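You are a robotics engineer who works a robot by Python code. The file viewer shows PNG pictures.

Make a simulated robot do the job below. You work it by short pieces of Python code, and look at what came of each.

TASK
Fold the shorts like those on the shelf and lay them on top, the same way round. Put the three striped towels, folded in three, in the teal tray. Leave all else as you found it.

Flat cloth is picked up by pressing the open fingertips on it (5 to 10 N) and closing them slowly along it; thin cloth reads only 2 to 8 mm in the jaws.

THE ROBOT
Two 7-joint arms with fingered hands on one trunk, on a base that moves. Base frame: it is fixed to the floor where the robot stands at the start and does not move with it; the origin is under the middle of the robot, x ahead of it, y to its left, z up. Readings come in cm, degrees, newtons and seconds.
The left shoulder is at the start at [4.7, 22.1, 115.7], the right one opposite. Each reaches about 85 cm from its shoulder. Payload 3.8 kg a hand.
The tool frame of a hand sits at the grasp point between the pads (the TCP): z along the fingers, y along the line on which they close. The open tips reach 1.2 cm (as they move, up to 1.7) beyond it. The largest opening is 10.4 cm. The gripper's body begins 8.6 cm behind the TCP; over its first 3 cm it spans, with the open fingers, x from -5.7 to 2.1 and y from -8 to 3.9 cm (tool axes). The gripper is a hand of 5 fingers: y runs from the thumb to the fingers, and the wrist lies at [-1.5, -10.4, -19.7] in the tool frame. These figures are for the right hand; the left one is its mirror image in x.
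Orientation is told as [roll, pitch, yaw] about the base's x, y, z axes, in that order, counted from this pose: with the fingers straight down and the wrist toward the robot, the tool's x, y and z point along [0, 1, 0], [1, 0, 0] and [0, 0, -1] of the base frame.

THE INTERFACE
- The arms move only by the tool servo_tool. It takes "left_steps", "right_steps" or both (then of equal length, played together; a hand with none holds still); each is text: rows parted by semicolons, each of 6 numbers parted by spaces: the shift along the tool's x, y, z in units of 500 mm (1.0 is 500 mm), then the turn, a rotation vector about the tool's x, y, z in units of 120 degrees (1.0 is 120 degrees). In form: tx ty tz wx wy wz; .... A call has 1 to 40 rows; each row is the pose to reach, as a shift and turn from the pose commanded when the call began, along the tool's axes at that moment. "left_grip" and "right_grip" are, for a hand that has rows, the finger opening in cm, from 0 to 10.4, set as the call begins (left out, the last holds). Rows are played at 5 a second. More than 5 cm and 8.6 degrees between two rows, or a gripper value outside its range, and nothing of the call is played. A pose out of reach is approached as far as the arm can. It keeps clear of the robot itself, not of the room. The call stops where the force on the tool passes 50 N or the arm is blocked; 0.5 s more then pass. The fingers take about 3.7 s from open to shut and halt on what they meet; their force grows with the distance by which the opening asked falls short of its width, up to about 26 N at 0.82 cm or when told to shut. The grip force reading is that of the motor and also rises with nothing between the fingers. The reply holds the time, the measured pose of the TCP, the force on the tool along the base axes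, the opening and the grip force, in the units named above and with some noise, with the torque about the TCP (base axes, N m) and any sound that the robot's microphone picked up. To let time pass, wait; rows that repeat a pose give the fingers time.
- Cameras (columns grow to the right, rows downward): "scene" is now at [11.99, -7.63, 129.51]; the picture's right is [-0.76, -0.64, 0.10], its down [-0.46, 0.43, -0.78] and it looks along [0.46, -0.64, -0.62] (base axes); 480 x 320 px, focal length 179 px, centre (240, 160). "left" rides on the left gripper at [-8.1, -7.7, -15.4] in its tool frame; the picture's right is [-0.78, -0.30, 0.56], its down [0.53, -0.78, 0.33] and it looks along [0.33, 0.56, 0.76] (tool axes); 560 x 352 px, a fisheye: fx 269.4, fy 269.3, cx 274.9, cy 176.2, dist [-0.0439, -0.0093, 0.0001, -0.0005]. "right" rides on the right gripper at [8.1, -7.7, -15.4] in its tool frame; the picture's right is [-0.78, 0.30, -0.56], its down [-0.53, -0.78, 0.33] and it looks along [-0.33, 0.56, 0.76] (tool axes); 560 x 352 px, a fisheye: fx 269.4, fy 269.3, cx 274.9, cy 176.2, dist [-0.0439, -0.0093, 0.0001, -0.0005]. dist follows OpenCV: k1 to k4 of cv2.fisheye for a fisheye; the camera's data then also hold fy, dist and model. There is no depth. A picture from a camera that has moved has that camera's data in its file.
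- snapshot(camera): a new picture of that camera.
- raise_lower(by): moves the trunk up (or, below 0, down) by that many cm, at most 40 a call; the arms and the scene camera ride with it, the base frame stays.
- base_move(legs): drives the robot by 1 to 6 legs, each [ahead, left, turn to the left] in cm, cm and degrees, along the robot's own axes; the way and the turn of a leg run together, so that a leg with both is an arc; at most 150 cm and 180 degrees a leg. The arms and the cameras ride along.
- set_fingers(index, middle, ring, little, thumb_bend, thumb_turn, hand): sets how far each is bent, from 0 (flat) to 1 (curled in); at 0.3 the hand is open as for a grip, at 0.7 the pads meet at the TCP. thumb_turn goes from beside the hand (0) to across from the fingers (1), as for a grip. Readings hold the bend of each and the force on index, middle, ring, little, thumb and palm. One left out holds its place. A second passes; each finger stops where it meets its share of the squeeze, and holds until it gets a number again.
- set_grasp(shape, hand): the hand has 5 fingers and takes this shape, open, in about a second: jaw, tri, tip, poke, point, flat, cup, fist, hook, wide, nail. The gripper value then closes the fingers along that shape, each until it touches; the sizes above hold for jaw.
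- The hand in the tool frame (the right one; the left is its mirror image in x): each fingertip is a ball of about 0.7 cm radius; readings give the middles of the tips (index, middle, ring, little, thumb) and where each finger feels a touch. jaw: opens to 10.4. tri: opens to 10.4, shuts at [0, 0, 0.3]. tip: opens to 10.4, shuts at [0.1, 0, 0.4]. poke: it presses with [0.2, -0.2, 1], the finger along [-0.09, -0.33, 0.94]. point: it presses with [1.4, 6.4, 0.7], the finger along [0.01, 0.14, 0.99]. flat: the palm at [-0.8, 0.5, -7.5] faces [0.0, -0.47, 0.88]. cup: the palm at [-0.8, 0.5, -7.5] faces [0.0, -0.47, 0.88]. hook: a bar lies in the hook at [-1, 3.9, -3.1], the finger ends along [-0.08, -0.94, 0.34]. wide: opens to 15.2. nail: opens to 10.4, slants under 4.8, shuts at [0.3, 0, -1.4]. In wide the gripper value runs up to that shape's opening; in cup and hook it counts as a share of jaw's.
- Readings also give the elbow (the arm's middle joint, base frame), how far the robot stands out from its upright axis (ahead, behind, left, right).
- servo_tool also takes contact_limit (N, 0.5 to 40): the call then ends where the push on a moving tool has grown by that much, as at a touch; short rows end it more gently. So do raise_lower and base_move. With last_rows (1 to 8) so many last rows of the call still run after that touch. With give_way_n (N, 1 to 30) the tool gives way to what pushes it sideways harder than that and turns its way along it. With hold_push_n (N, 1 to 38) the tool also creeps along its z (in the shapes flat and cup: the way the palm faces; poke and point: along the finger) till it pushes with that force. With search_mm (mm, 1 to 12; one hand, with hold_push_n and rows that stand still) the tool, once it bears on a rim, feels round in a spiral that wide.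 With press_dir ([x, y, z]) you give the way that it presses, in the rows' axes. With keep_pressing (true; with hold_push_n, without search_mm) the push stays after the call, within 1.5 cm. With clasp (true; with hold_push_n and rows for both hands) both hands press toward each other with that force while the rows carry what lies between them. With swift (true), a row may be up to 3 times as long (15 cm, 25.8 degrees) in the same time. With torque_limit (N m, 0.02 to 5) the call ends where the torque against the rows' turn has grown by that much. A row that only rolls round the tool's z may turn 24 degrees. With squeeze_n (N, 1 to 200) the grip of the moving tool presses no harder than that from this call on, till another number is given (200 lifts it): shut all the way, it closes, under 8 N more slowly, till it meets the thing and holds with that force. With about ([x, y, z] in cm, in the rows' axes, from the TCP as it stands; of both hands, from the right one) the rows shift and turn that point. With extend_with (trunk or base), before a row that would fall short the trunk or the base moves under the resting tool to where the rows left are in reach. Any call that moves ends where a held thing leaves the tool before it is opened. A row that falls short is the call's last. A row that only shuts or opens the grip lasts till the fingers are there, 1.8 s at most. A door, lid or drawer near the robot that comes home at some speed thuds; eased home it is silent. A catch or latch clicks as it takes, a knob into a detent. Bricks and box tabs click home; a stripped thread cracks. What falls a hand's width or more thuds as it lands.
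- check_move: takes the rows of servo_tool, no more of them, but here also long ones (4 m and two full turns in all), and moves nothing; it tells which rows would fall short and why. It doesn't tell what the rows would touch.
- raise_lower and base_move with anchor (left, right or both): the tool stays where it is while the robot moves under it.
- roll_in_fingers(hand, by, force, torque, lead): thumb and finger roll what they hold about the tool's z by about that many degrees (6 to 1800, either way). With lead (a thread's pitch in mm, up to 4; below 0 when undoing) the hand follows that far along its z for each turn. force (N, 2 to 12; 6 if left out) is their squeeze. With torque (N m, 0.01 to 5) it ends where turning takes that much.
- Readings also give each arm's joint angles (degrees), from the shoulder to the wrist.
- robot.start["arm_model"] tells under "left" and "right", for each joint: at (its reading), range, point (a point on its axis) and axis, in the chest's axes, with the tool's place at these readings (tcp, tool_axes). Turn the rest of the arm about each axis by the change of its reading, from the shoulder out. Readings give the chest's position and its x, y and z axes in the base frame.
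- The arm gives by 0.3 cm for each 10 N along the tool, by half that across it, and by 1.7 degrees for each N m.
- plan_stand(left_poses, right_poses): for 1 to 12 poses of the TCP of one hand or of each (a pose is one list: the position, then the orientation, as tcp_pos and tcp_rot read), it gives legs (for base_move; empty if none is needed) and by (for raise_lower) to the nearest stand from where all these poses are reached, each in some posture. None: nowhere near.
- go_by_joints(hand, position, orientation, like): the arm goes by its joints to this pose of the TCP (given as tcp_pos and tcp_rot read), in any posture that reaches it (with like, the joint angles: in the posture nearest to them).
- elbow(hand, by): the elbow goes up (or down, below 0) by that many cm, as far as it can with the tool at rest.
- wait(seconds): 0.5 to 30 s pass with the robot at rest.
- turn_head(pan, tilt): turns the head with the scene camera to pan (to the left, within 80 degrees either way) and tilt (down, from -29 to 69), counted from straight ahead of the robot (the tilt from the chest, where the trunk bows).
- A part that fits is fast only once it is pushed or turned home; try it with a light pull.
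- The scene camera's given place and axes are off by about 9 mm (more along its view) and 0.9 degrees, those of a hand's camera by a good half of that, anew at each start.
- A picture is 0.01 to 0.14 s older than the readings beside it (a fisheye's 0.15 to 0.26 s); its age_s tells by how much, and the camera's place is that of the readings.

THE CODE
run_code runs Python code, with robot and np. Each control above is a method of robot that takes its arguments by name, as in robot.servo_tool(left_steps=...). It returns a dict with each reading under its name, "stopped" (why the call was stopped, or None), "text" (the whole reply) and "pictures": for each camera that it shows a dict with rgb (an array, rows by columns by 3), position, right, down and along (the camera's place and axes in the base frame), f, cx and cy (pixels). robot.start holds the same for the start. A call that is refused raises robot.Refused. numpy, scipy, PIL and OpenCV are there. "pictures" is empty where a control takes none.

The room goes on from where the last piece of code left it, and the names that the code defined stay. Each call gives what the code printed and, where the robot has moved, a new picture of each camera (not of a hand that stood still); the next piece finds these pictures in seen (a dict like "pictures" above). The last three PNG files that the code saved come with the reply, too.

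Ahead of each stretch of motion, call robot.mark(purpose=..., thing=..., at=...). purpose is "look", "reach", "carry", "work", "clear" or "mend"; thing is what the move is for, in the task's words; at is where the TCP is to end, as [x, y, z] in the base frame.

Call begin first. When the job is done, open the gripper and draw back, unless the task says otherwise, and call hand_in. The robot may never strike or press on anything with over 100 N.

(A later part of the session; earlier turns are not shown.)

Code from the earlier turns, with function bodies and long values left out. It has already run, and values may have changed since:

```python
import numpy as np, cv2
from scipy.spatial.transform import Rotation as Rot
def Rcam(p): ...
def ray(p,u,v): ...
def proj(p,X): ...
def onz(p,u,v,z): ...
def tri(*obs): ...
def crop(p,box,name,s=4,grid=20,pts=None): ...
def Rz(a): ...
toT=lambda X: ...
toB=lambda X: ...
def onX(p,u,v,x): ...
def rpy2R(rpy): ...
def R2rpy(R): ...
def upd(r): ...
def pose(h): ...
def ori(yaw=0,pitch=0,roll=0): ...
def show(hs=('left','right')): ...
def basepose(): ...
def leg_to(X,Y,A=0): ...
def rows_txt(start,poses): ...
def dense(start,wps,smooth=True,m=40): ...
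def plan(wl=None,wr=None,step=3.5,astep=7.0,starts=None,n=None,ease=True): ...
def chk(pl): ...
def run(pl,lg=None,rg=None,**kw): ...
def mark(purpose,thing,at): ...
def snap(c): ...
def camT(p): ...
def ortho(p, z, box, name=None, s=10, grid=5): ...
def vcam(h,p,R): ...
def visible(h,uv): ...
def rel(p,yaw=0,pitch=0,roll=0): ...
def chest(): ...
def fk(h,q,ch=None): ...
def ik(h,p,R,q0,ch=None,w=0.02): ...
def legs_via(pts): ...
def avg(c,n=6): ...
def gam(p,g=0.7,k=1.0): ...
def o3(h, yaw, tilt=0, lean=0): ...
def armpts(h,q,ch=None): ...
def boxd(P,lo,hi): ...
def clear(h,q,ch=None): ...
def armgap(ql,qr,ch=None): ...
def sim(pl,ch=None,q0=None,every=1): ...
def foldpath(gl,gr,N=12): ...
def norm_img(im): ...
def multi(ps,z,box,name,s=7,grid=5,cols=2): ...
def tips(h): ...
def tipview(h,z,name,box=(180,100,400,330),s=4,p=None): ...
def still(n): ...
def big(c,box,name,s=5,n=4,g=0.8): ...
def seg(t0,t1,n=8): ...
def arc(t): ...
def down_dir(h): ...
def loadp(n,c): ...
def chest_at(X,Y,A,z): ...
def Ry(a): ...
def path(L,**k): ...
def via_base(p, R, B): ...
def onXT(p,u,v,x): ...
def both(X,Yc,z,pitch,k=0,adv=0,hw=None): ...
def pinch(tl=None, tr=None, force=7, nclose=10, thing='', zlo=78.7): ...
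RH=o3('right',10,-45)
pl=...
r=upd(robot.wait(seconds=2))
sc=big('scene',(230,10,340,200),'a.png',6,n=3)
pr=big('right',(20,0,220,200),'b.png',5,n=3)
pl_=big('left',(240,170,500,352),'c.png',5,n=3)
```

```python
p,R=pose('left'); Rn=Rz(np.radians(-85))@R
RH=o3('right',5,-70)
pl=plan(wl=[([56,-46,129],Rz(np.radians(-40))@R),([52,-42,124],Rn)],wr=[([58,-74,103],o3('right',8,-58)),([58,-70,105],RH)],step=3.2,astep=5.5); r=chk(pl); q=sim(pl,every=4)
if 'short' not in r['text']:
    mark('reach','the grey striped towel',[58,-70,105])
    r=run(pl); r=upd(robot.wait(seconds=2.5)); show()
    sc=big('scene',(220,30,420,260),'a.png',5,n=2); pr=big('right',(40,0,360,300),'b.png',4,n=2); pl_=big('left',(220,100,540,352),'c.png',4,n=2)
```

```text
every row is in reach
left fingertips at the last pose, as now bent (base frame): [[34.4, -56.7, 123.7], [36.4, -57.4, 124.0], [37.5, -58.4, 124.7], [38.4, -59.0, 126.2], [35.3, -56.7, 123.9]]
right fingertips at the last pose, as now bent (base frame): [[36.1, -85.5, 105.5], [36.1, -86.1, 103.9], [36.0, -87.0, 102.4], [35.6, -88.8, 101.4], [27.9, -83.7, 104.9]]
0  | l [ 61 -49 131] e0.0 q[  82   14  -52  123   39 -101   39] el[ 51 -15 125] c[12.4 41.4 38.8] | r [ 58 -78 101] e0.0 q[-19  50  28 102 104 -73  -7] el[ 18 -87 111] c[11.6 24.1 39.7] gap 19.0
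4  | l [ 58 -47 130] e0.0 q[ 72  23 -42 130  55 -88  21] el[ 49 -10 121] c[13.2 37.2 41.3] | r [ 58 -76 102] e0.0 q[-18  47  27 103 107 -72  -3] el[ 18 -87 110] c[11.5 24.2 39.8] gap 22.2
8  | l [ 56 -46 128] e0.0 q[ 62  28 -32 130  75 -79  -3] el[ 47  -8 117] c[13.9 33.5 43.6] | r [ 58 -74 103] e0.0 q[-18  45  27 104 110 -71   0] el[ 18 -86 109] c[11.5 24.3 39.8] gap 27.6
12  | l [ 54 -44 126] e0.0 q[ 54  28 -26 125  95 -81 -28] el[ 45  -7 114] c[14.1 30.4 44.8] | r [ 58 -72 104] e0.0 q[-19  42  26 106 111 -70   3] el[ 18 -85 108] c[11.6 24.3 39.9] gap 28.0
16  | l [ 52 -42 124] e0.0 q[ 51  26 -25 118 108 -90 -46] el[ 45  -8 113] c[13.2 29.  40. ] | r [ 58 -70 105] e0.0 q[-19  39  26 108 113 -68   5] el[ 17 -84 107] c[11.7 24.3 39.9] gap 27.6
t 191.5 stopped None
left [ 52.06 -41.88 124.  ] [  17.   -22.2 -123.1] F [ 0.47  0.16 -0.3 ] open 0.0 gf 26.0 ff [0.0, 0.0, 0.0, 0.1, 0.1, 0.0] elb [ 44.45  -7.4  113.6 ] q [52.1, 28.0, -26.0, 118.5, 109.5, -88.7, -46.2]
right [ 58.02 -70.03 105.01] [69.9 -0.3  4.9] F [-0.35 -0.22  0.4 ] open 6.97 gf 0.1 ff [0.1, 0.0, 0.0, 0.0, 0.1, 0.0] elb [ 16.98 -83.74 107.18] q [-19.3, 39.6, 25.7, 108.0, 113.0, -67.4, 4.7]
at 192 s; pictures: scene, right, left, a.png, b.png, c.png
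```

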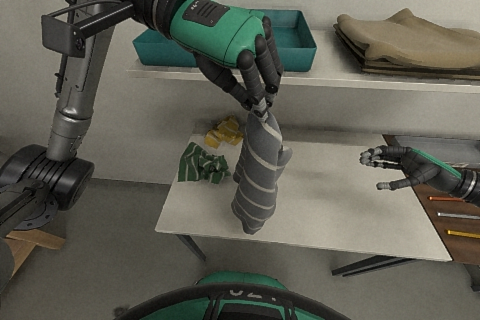

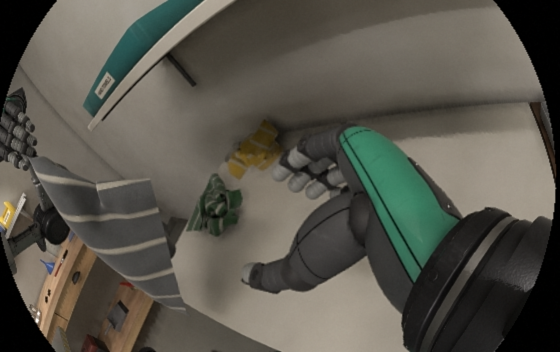

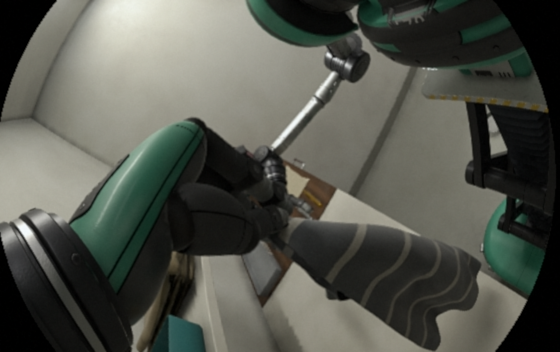

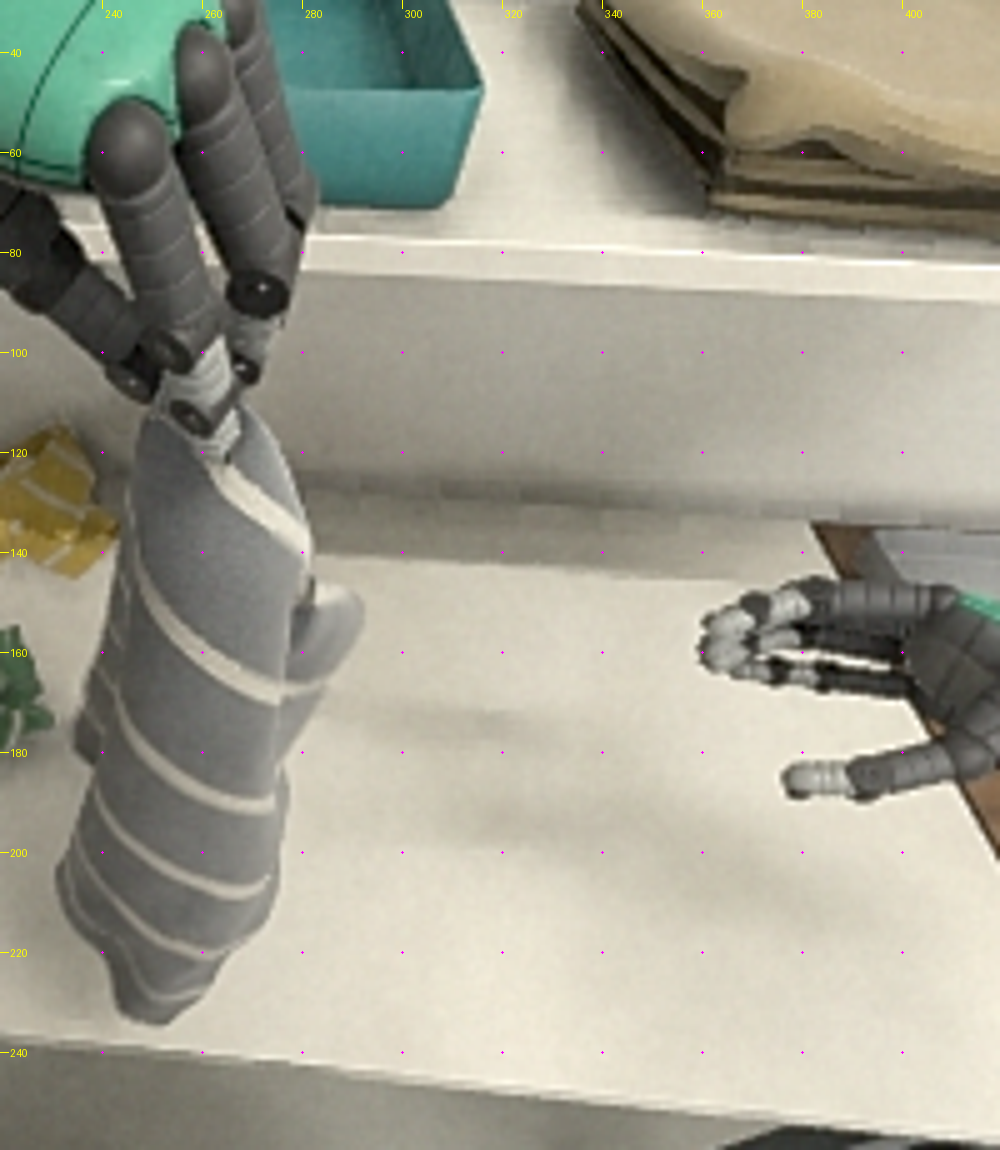

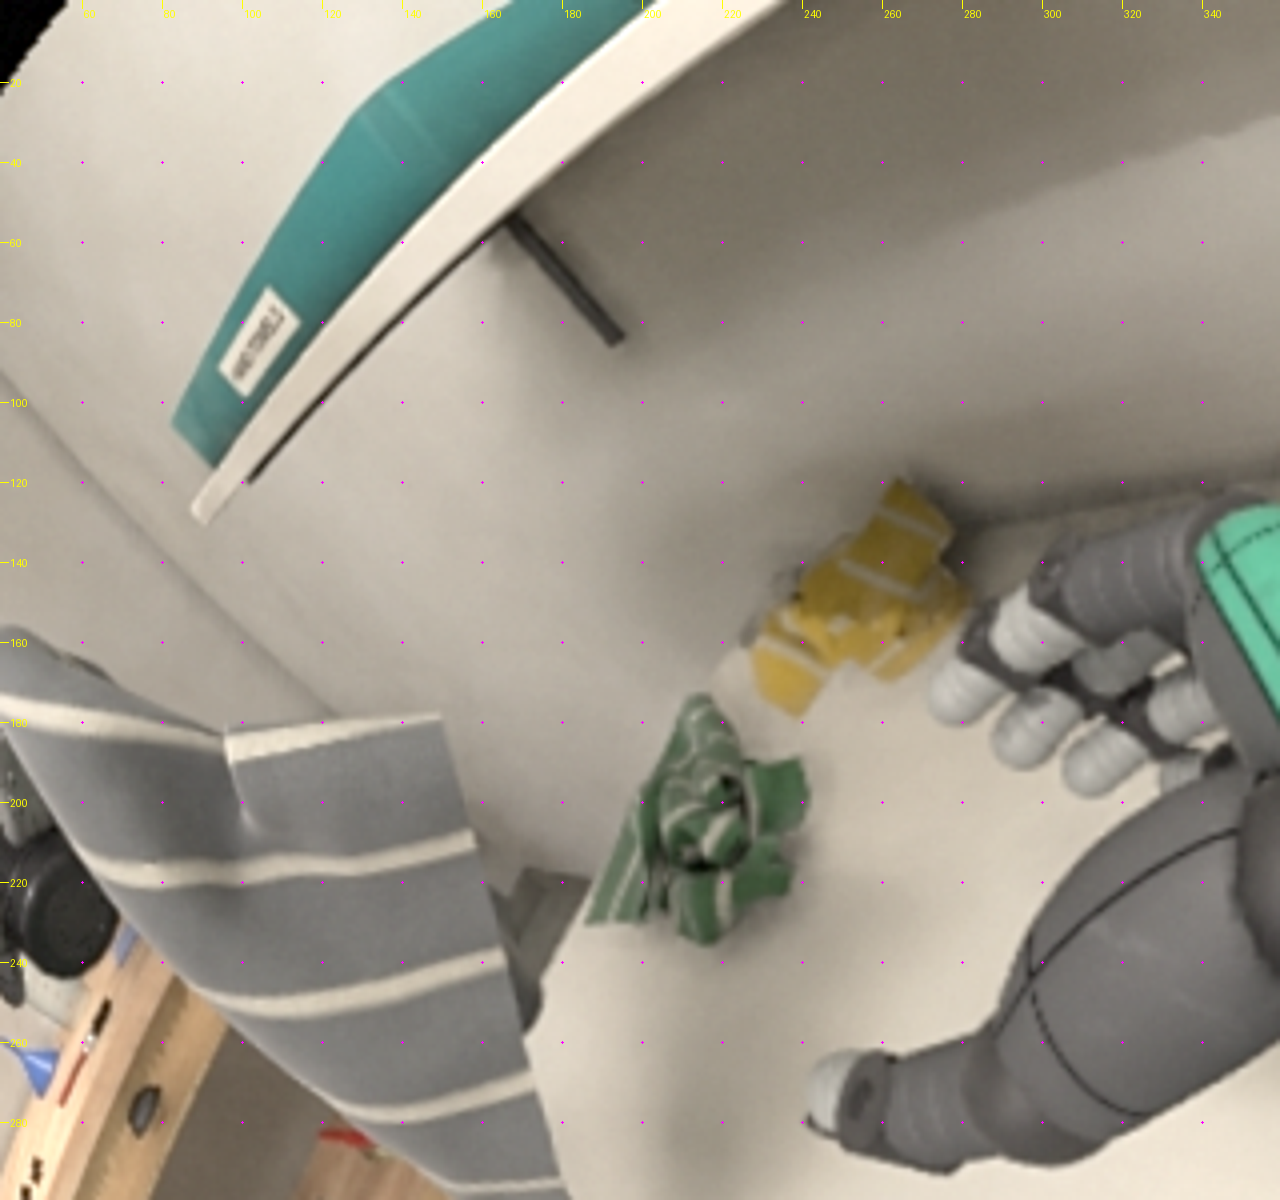

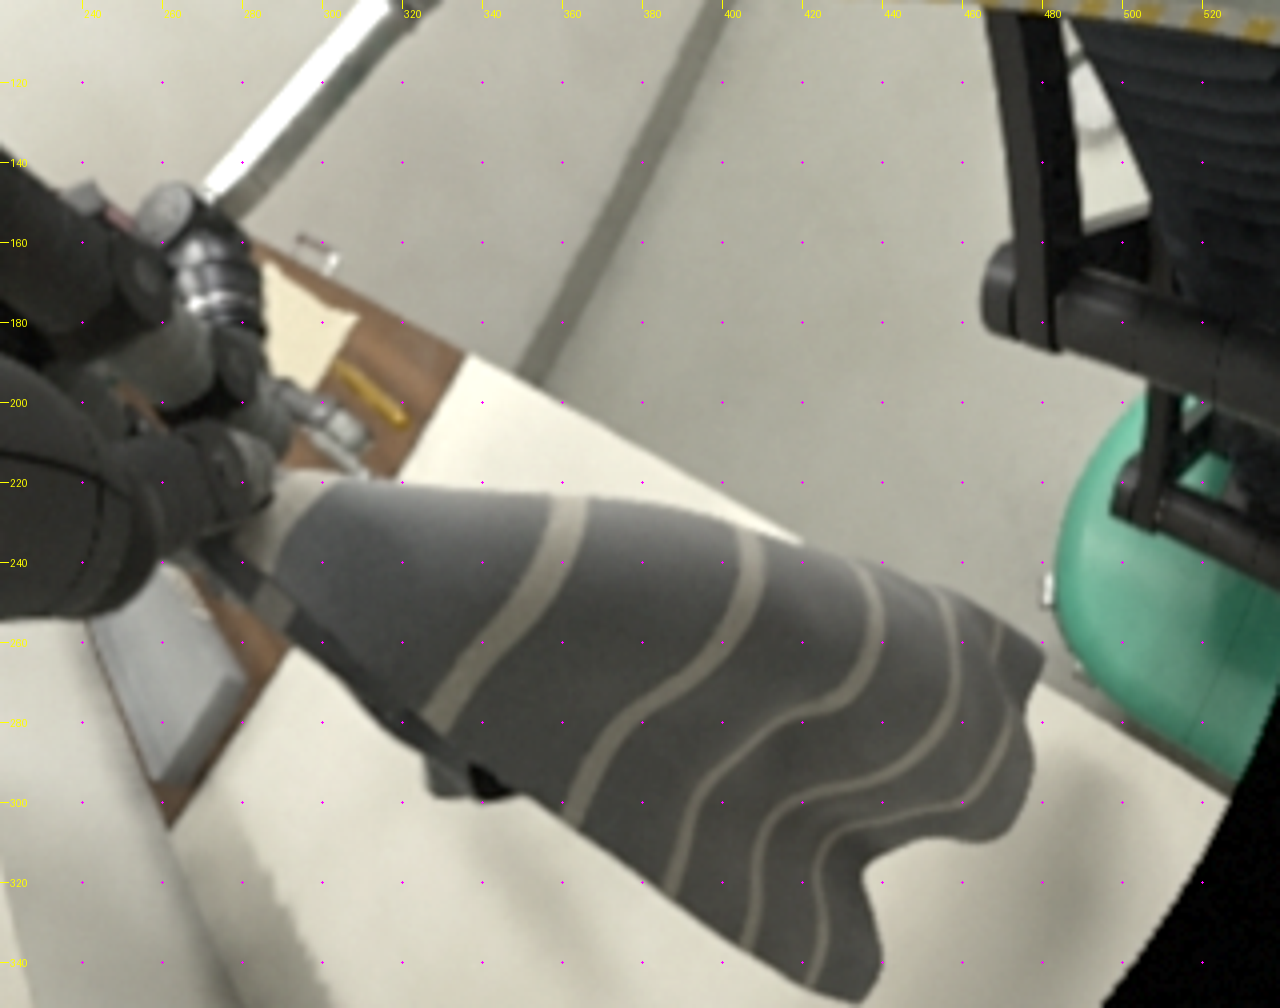

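```python
print('tip',tri((sc,291.5,150),(pr,150,178),(pl_,327,298)))
def epi(pa,uv,pb,ds):
    o,d=ray(pa,*uv)
    for t in ds: X=o+d*t; print('  ',X,proj(pb,X))
print('fold start'); epi(pr,(97,184),sc,(30,32,34,36,38))
print('edge s2'); epi(pr,(157,209),sc,(34,36,38,40,42))
print('edge s3'); epi(pr,(165,238),sc,(34,36,38,40,42))
print('s2 mid'); epi(pr,(105,217),sc,(30,32,34,36,38))
crop(gam(sc,0.9,1.4),(255,120,315,200),'a.png',12,10)
```

```text
tip (array([ 60.47, -50.6 , 107.77]), [0.8, 0.97, 0.86])
fold start
   [ 55.62 -52.92 114.15] [309.46 145.15]
   [ 55.92 -50.96 113.9 ] [298.92 144.37]
   [ 56.21 -49.   113.64] [288.66 143.6 ]
   [ 56.5  -47.04 113.39] [278.67 142.86]
   [ 56.79 -45.07 113.14] [268.93 142.14]
edge s2
   [ 58.25 -51.37 105.83] [291.06 160.31]
   [ 58.66 -49.55 105.12] [282.87 160.31]
   [ 59.07 -47.73 104.41] [275.02 160.32]
   [ 59.48 -45.9  103.69] [267.47 160.33]
   [ 59.89 -44.08 102.98] [260.22 160.33]
edge s3
   [ 55.72 -52.05 103.21] [292.42 175.07]
   [ 55.99 -50.27 102.34] [284.38 175.62]
   [ 56.25 -48.48 101.47] [276.66 176.15]
   [ 56.51 -46.7  100.61] [269.26 176.66]
   [ 56.78 -44.92  99.74] [262.14 177.14]
s2 mid
   [ 53.32 -53.15 111.41] [308.31 162.84]
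   [ 53.45 -51.21 110.97] [297.92 162.98]
   [ 53.59 -49.26 110.54] [287.83 163.12]
   [ 53.73 -47.31 110.1 ] [278.03 163.25]
   [ 53.87 -45.37 109.67] [268.5  163.38]
at 192 s; pictures: a.png
```

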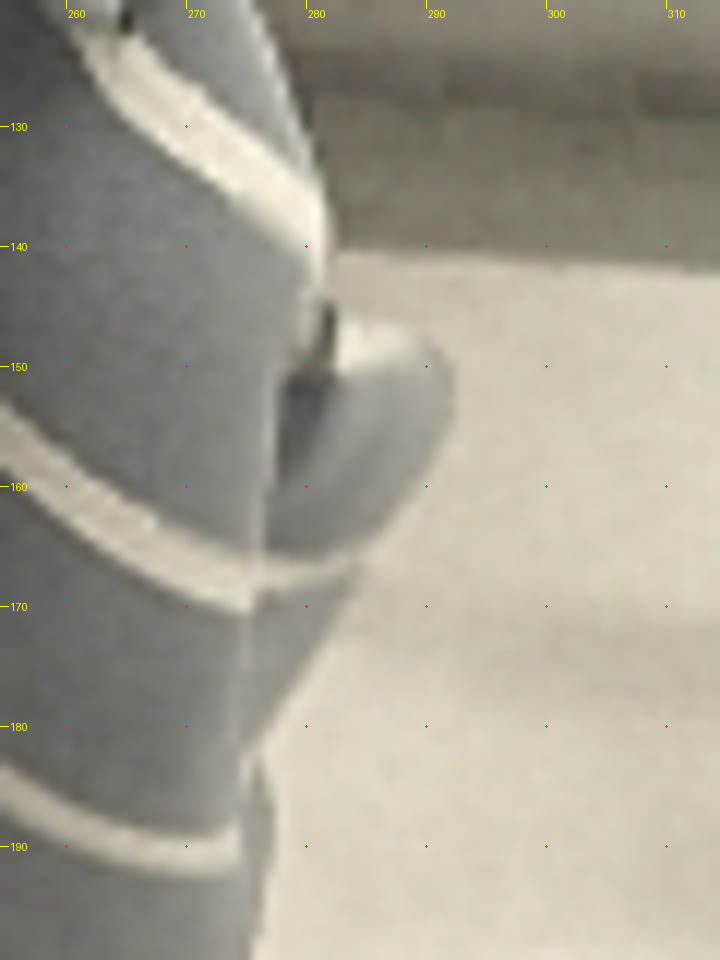

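```python
p,R=pose('left'); dR=Rz(np.radians(-18)); pn=np.array([48.5,-42,120.5])
tipn=pn+dR@(np.array([60.5,-50.6,107.8])-p); f0=pn+dR@(np.array([56.3,-48.5,113.2])-p); s2=pn+dR@(np.array([58.7,-49.5,104.8])-p); print(tipn,f0,s2)
GB=o3('right',42,-45); tb=tipn+(f0-tipn)*0.3+GB[:,2]*1.3; print(tb,GB.T)
pre=tb-GB[:,2]*7
pl=plan(wl=[(pn,dR@R)],wr=[(pre,GB)],step=2.0,astep=4); r=chk(pl); q=sim(pl,every=4)
if 'short' not in r['text']:
    mark('reach','the grey striped towel',tb)
    r=run(pl,rg=6); r=upd(robot.wait(seconds=2)); show()
    sc=big('scene',(220,100,380,260),'a.png',6,n=1); pr=big('right',(60,40,380,340),'b.png',4,n=1); pl_=big('left',(220,100,540,352),'c.png',4,n=1)
```

```text
[ 53.83 -52.9  104.3 ] [ 50.49 -49.6  109.7 ] [ 52.46 -51.3  101.3 ]
[ 52.21 -51.23 105.  ] [[-0.47  0.53  0.71]
 [ 0.74  0.67  0.  ]
 [-0.47  0.53 -0.71]]
every row is in reach
left fingertips at the last pose, as now bent (base frame): [[30.9, -55.4, 120.1], [32.9, -56.5, 120.4], [33.4, -57.9, 121.2], [34.1, -58.7, 122.8], [31.8, -55.5, 120.4]]
right fingertips at the last pose, as now bent (base frame): [[38.1, -67.7, 110.2], [38.7, -68.8, 108.9], [39.4, -70.1, 108.0], [40.2, -71.9, 107.9], [30.6, -71.4, 109.8]]
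0  | l [ 52 -42 124] e0.0 q[ 52  28 -26 118 110 -89 -47] el[ 44  -7 114] c[13.2 29.7 40. ] | r [ 58 -69 105] e0.0 q[-19  40  25 108 113 -68   5] el[ 17 -84 107] c[11.3 24.7 39.9] gap 27.6
4  | l [ 51 -42 123] e0.0 q[ 51  27 -27 118 112 -92 -51] el[ 44  -8 113] c[12.7 29.  39.2] | r [ 57 -64 107] e0.0 q[-12  46  17 113 110 -70   5] el[ 20 -86 109] c[ 8.7 27.6 39.5] gap 24.7
8  | l [ 50 -42 122] e0.0 q[ 50  26 -28 117 114 -94 -55] el[ 44  -9 112] c[12.2 28.4 38.6] | r [ 56 -59 109] e0.0 q[  1  51   4 117 106 -73   7] el[ 25 -87 110] c[ 6.6 29.9 38.9] gap 18.7
12  | l [ 48 -42 120] e0.0 q[ 49  25 -30 116 116 -97 -58] el[ 44  -9 112] c[11.6 27.9 38.1] | r [ 56 -55 110] e0.0 q[ 17  50 -10 118 101 -79   9] el[ 30 -86 111] c[ 5.4 30.2 38.7] gap 13.7
t 197.2 stopped None
left [ 48.48 -42.02 120.56] [  17.1  -22.4 -141.1] F [ 0.47  0.16 -0.2 ] open 0.0 gf 26.1 ff [0.0, 0.0, 0.1, 0.1, 0.0, 0.1] elb [ 44.12  -9.25 111.78] q [48.8, 24.5, -29.5, 116.2, 116.2, -96.5, -58.2]
right [ 55.54 -54.87 110.02] [45.2  0.  41.9] F [-0.47 -0.16  0.4 ] open 5.97 gf 0.0 ff [0.0, 0.0, 0.1, 0.1, 0.0, 0.0] elb [ 30.17 -86.38 110.79] q [17.4, 50.4, -10.2, 118.3, 102.1, -78.2, 9.6]
at 198 s; pictures: scene, right, left, a.png, b.png, c.png
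```

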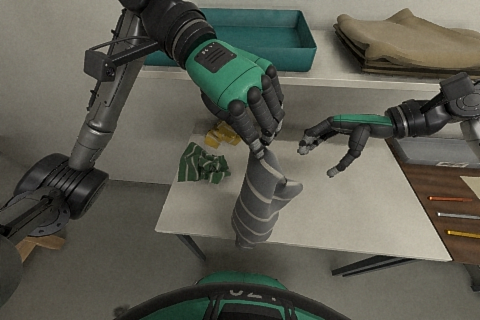

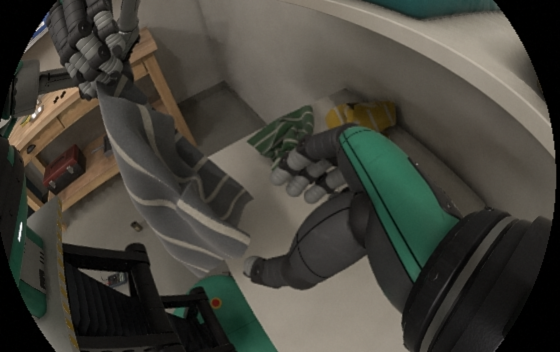

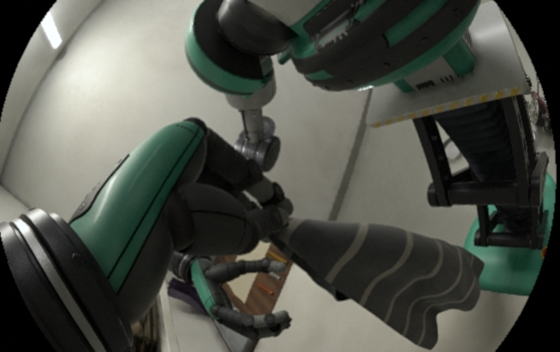

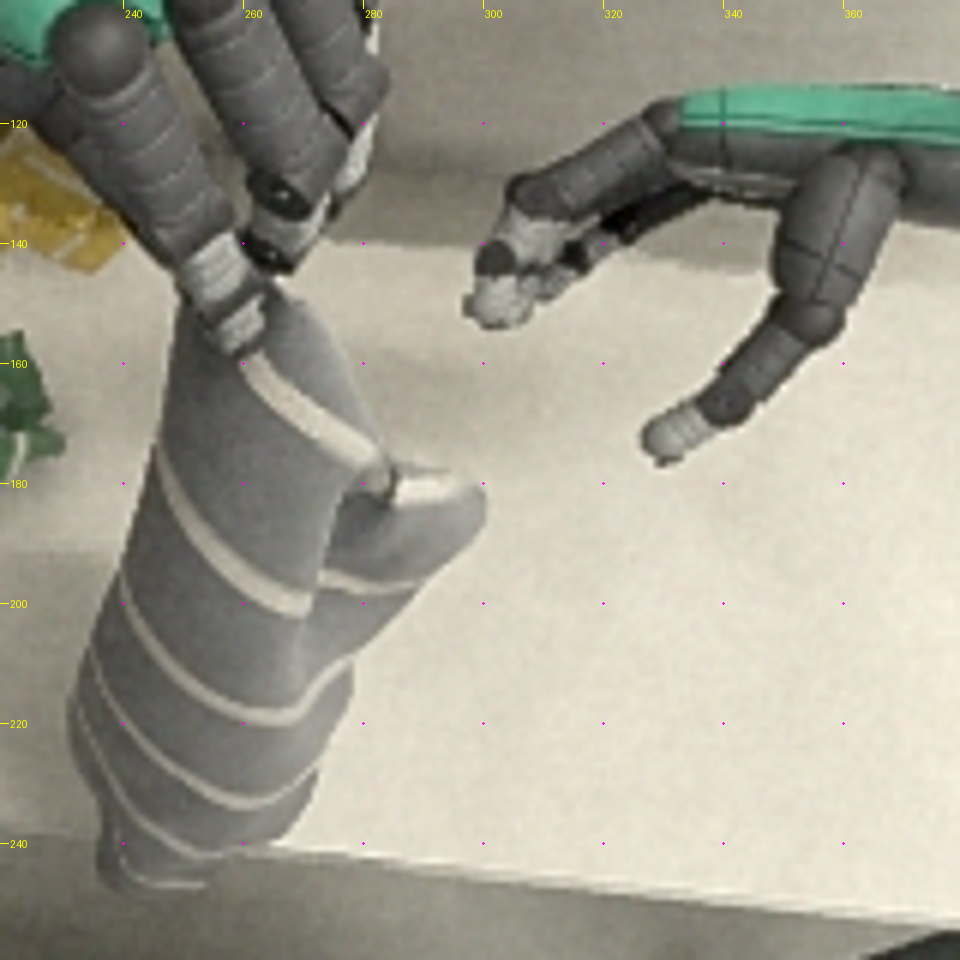

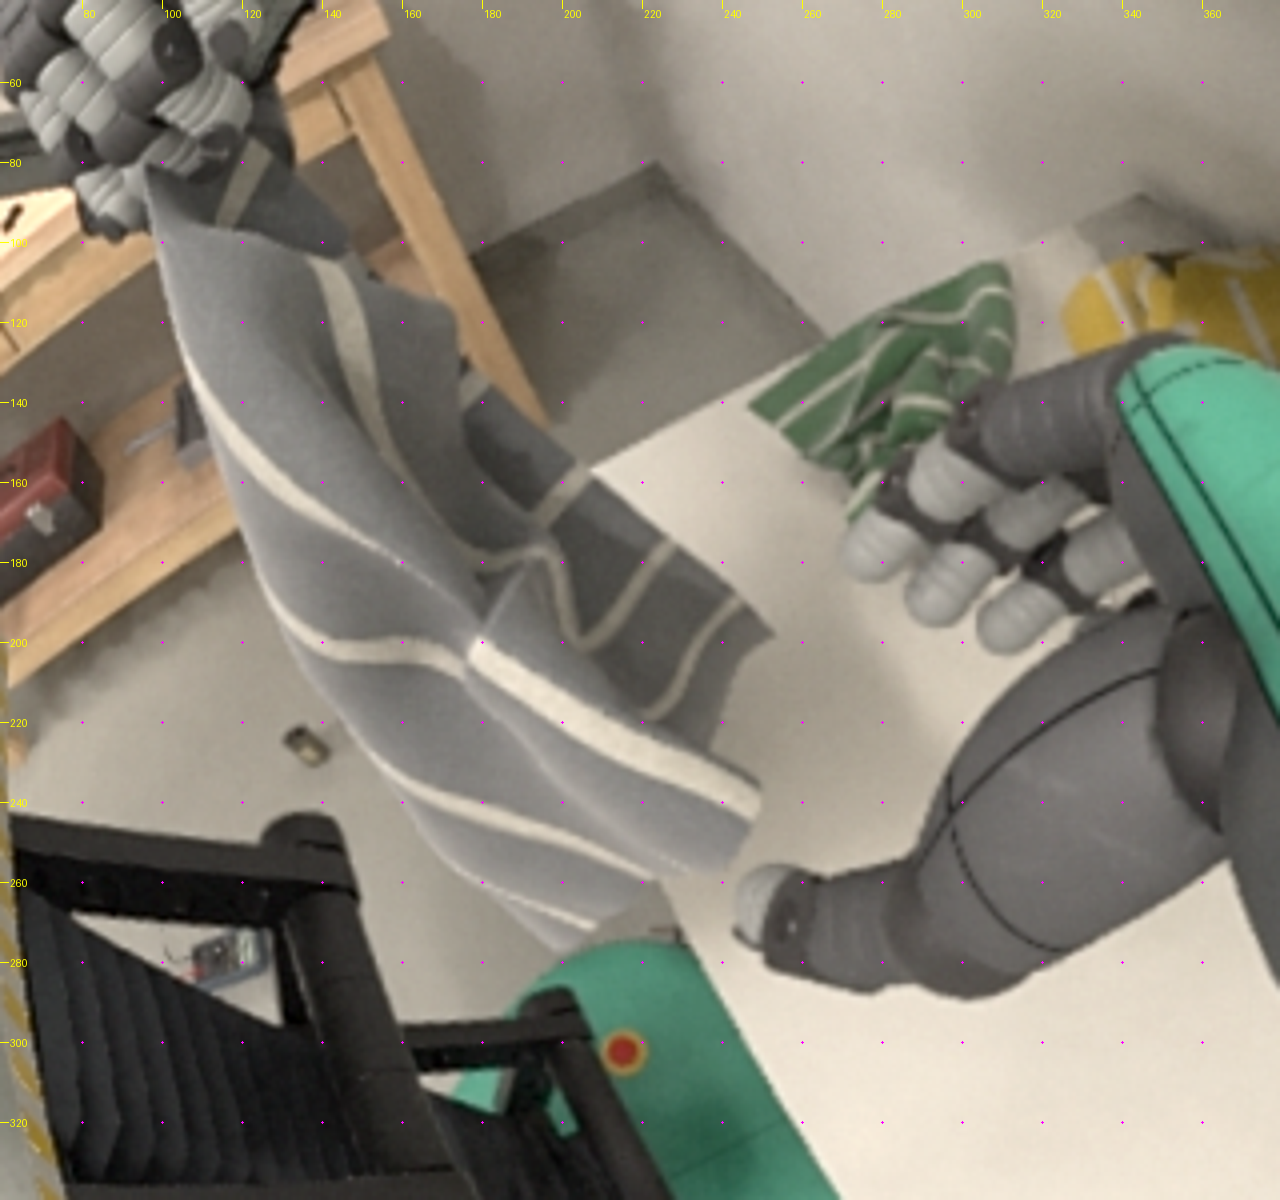

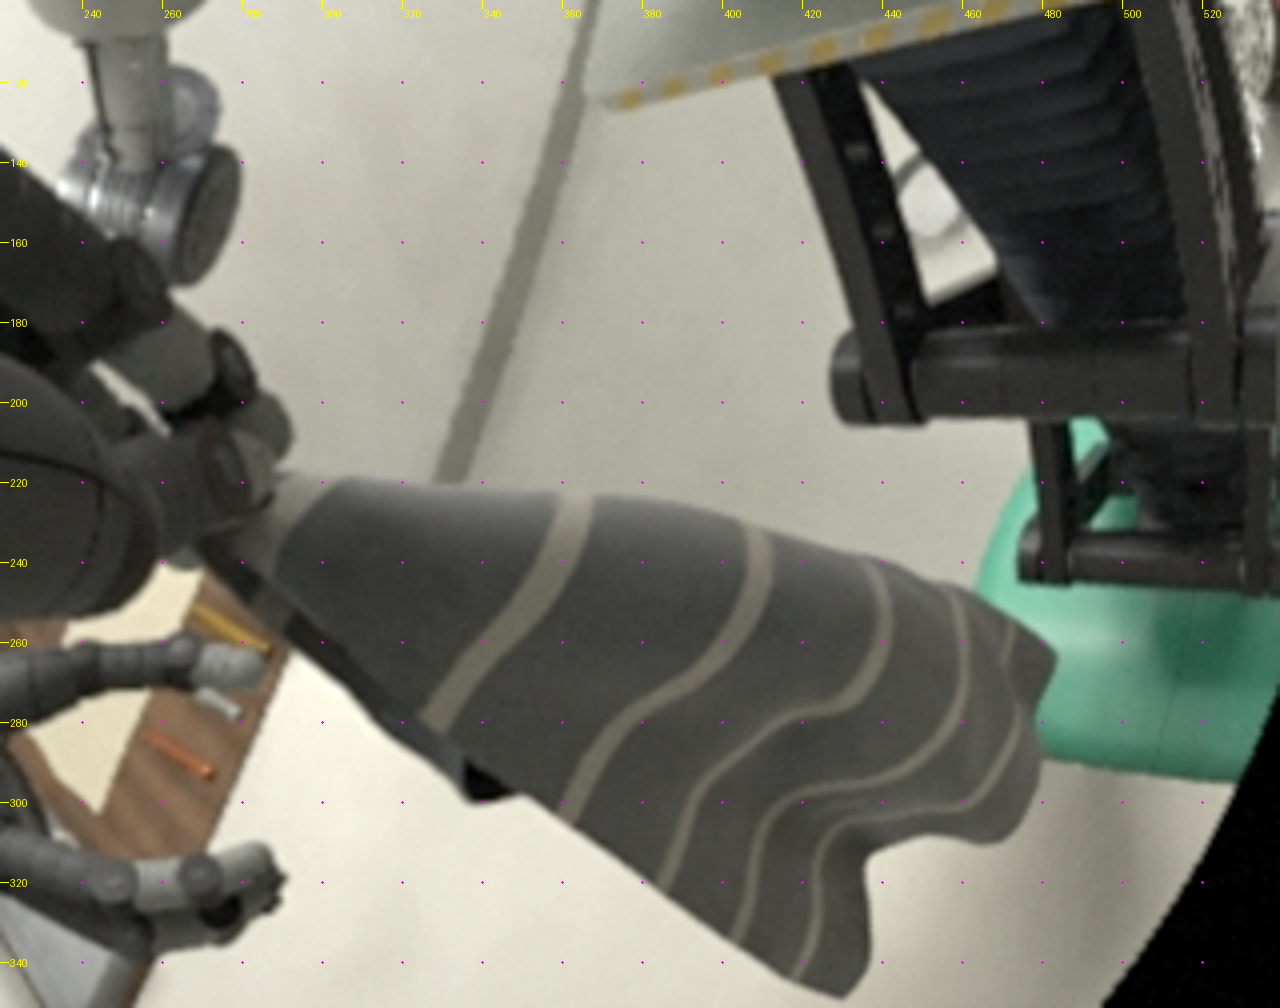

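```python
p,R=pose('right')
for nm,a,b in (('s1 end',(248,241),(295,179)),('s1 start',(178,203),(286,182)),('outer',(241,256),(300,184)),('s2 end',(222,259),(289,196.5))):
    X,e=tri((pr,*a),(sc,*b)); print(nm,X,e,'tool',(X-p)@R)
T=tips('right'); print(proj(sc,T), 'left tips',proj(sc,tips('left')))
```

```text
s1 end [ 53.41 -52.02 105.01] [0.02, 0.02] tool [-1.06  0.32  6.04]
s1 start [ 49.6  -48.55 109.97] [0.3, 0.3] tool [ 6.07 -0.2   6.19]
outer [ 52.16 -53.   105.02] [0.01, 0.01] tool [-0.98 -1.27  6.11]
s2 end [ 50.17 -50.92 102.44] [0.02, 0.02] tool [-0.78 -1.36  9.97]
[[297.53 150.07]
 [299.83 151.3 ]
 [302.94 150.4 ]
 [307.7  147.53]
 [326.82 171.66]] left tips [[256.44 153.6 ]
 [260.44 141.92]
 [267.95 134.48]
 [272.85 122.47]
 [255.8  148.7 ]]
at 198 s; pictures: none, as the robot has not moved
```

```python
p,R=pose('right'); t=p+R@np.array([1.5,0.0,7.7])
mark('reach','the grey striped towel',t)
r=run(plan(wr=[(p+R@np.array([1.3,0.1,3.5]),R),(t,R)],step=1.4),rg=6.8)
pr=big('right',(120,100,380,340),'a.png',4,n=1)
r=upd(robot.servo_tool(right_steps=still(3),right_grip=0)); show()
pr=big('right',(120,100,380,340),'b.png',4,n=1)
```

```text
t 203.4 stopped None
left [ 48.48 -42.02 120.56] [  17.1  -22.4 -141.1] F [ 0.41  0.04 -0.1 ] open 0.0 gf 26.0 ff [0.0, 0.0, 0.0, 0.0, 0.0, 0.0] elb [ 44.12  -9.25 111.78] q [48.8, 24.5, -29.5, 116.2, 116.2, -96.5, -58.2]
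right [ 51.23 -50.05 105.67] [45.3  0.  41.8] F [-0.28 -0.1   0.4 ] open 0.0 gf 25.8 ff [0.1, 0.1, 0.1, 0.1, 0.0, 0.0] elb [ 27.21 -85.79 109.19] q [8.0, 49.2, -14.0, 127.3, 93.6, -69.9, 12.0]
at 204 s; pictures: scene, right, a.png, b.png
```

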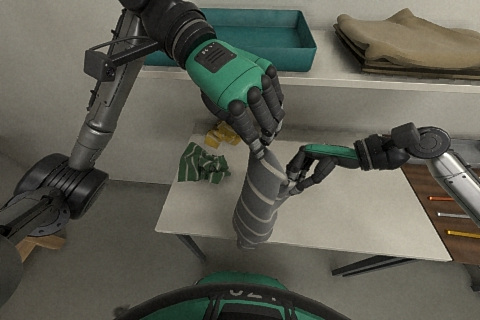

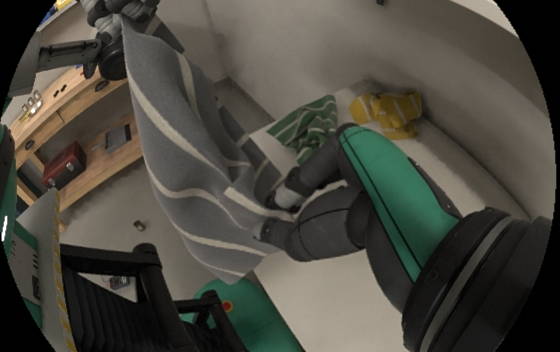

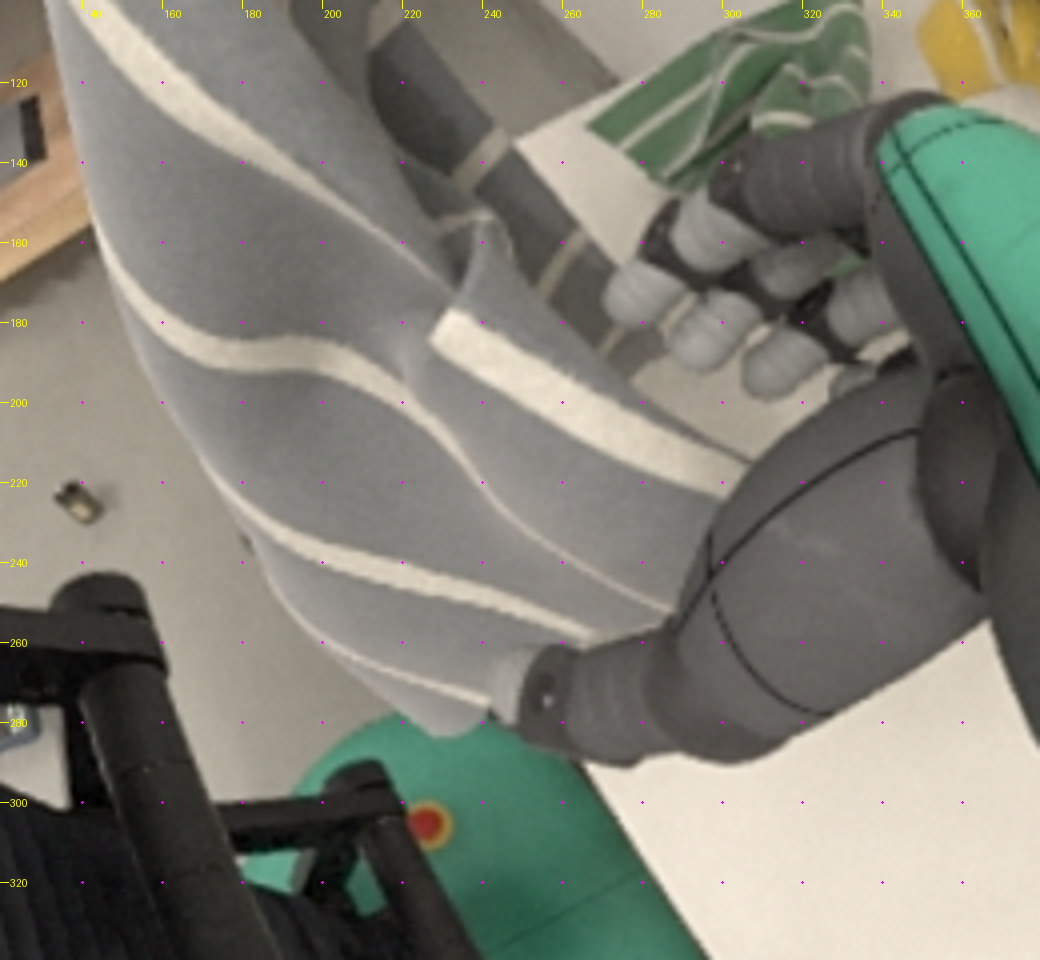

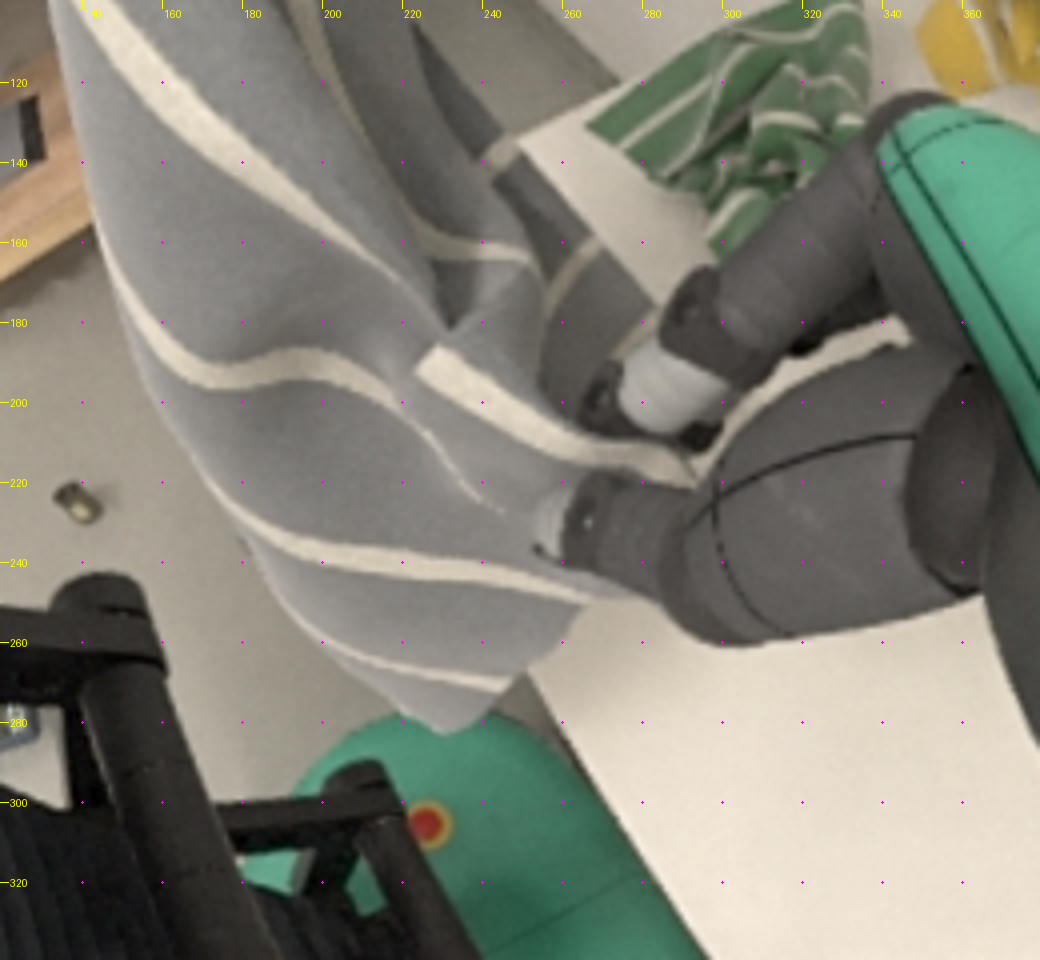

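```python
from scipy.spatial.transform import Slerp
def pairpath(L1,R1,n=8,mids=None):
    (pL,RL),(pR,RR)=pose('left'),pose('right'); c0=(pL+pR)/2; c1=(L1[0]+R1[0])/2; v0=pR-pL; v1=R1[0]-L1[0]
    n0,n1=np.linalg.norm(v0),np.linalg.norm(v1); ax=np.cross(v0,v1); ang=np.arctan2(np.linalg.norm(ax),v0@v1); ax/=np.linalg.norm(ax)+1e-9
    sl=Slerp([0,1],Rot.from_matrix([RL,L1[1]])); sr=Slerp([0,1],Rot.from_matrix([RR,R1[1]])); wl=[];wr=[]
    for t in np.linspace(0,1,n+1)[1:]:
        v=Rot.from_rotvec(ax*ang*t).apply(v0/n0)*(n0+(n1-n0)*t); c=c0+(c1-c0)*t
        wl.append((c-v/2,sl(t).as_matrix())); wr.append((c+v/2,sr(t).as_matrix()))
    return wl,wr
HL=o3('left',-20,-5,0); HR=o3('right',20,-5,0)
pl=plan(*pairpath((np.array([59,-43,116.]),HL),(np.array([59,-61,116.]),HR)),step=3,astep=6.5); r=chk(pl); q=sim(pl,every=3)
if 'short' not in r['text']:
    mark('work','the grey striped towel',[59,-61,116])
    r=run(pl,contact_limit=5); show()
    sc=big('scene',(200,20,420,260),'a.png',4,n=1)
```

```text
every row is in reach
left fingertips at the last pose, as now bent (base frame): [[41.8, -61.0, 115.4], [42.1, -58.7, 115.5], [43.4, -57.7, 115.7], [44.5, -56.6, 116.8], [41.7, -60.2, 115.8]]
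right fingertips at the last pose, as now bent (base frame): [[36.2, -76.2, 115.7], [36.2, -77.5, 115.4], [35.9, -79.6, 115.7], [36.1, -81.2, 116.8], [35.0, -76.6, 115.6]]
0  | l [ 49 -42 121] e0.0 q[ 48  25 -29 117 115 -95 -56] el[ 44  -9 112] c[11.8 27.8 38.5] | r [ 51 -50 106] e0.0 q[  8  50 -13 128  93 -70  13] el[ 27 -86 110] c[10.8 29.1 42.9] gap 11.1
3  | l [ 50 -42 120] e0.0 q[ 46  31 -27 123 108 -87 -42] el[ 42  -6 112] c[13.5 28.2 41.1] | r [ 53 -53 107] e0.0 q[  9  54 -11 130  90 -71  16] el[ 28 -87 111] c[ 9.4 31.2 42.2] gap 11.8
6  | l [ 52 -41 120] e0.0 q[ 45  35 -27 128  98 -81 -25] el[ 41  -4 112] c[12.9 29.1 44.1] | r [ 54 -55 109] e0.0 q[ 12  57  -8 132  87 -72  20] el[ 28 -88 113] c[ 8.2 33.3 41.6] gap 11.9
9  | l [ 54 -41 119] e0.0 q[ 46  38 -29 132  85 -78  -5] el[ 41  -3 113] c[10.9 30.1 44.3] | r [ 55 -57 110] e0.0 q[ 15  60  -7 134  84 -74  24] el[ 29 -89 115] c[ 7.4 34.5 41.1] gap 11.8
12  | l [ 55 -42 118] e0.0 q[ 50  37 -34 134  70 -82  17] el[ 42  -4 114] c[ 9.  30.7 42.7] | r [ 56 -58 112] e0.0 q[ 20  62  -8 135  81 -78  28] el[ 30 -90 116] c[ 6.8 35.5 40.5] gap 11.8
15  | l [ 57 -42 117] e0.0 q[ 55  32 -41 133  58 -92  36] el[ 44  -6 115] c[ 7.2 31.1 40.9] | r [ 58 -60 114] e0.0 q[ 27  63 -11 135  77 -82  31] el[ 31 -90 117] c[ 6.3 36.1 39.9] gap 11.8
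18  | l [ 59 -43 116] e0.0 q[  60   26  -48  128   48 -103   53] el[ 47  -9 116] c[ 5.4 31.9 39.1] | r [ 59 -61 116] e0.0 q[ 36  62 -15 136  72 -88  34] el[ 33 -90 118] c[ 5.3 36.4 39. ] gap 6.6
19  | l [ 59 -43 116] e0.0 q[  61   24  -49  127   47 -105   56] el[ 47 -10 116] c[ 5.1 32.1 38.8] | r [ 59 -61 116] e0.0 q[ 37  62 -16 136  71 -89  34] el[ 33 -90 118] c[ 5.1 36.4 38.8] gap 5.6
t 212.3 stopped None
left [ 58.96 -43.06 116.02] [ -4.9   0.1 -20. ] F [ 0.09  0.03 -0.1 ] open 0.0 gf 25.9 ff [0.1, 0.1, 0.0, 0.0, 0.0, 0.0] elb [ 47.29  -9.61 116.69] q [62.6, 25.2, -50.2, 126.9, 48.2, -104.2, 56.6]
right [ 58.98 -60.93 116.01] [ 4.9  0.2 20.1] F [-0.1  0.6  0.1] open 0.0 gf 26.3 ff [0.0, 0.1, 0.1, 0.0, 0.0, 0.0] elb [ 32.98 -89.65 118.49] q [37.9, 62.3, -16.7, 135.6, 71.4, -88.7, 34.6]
at 213 s; pictures: scene, right, left, a.png
```

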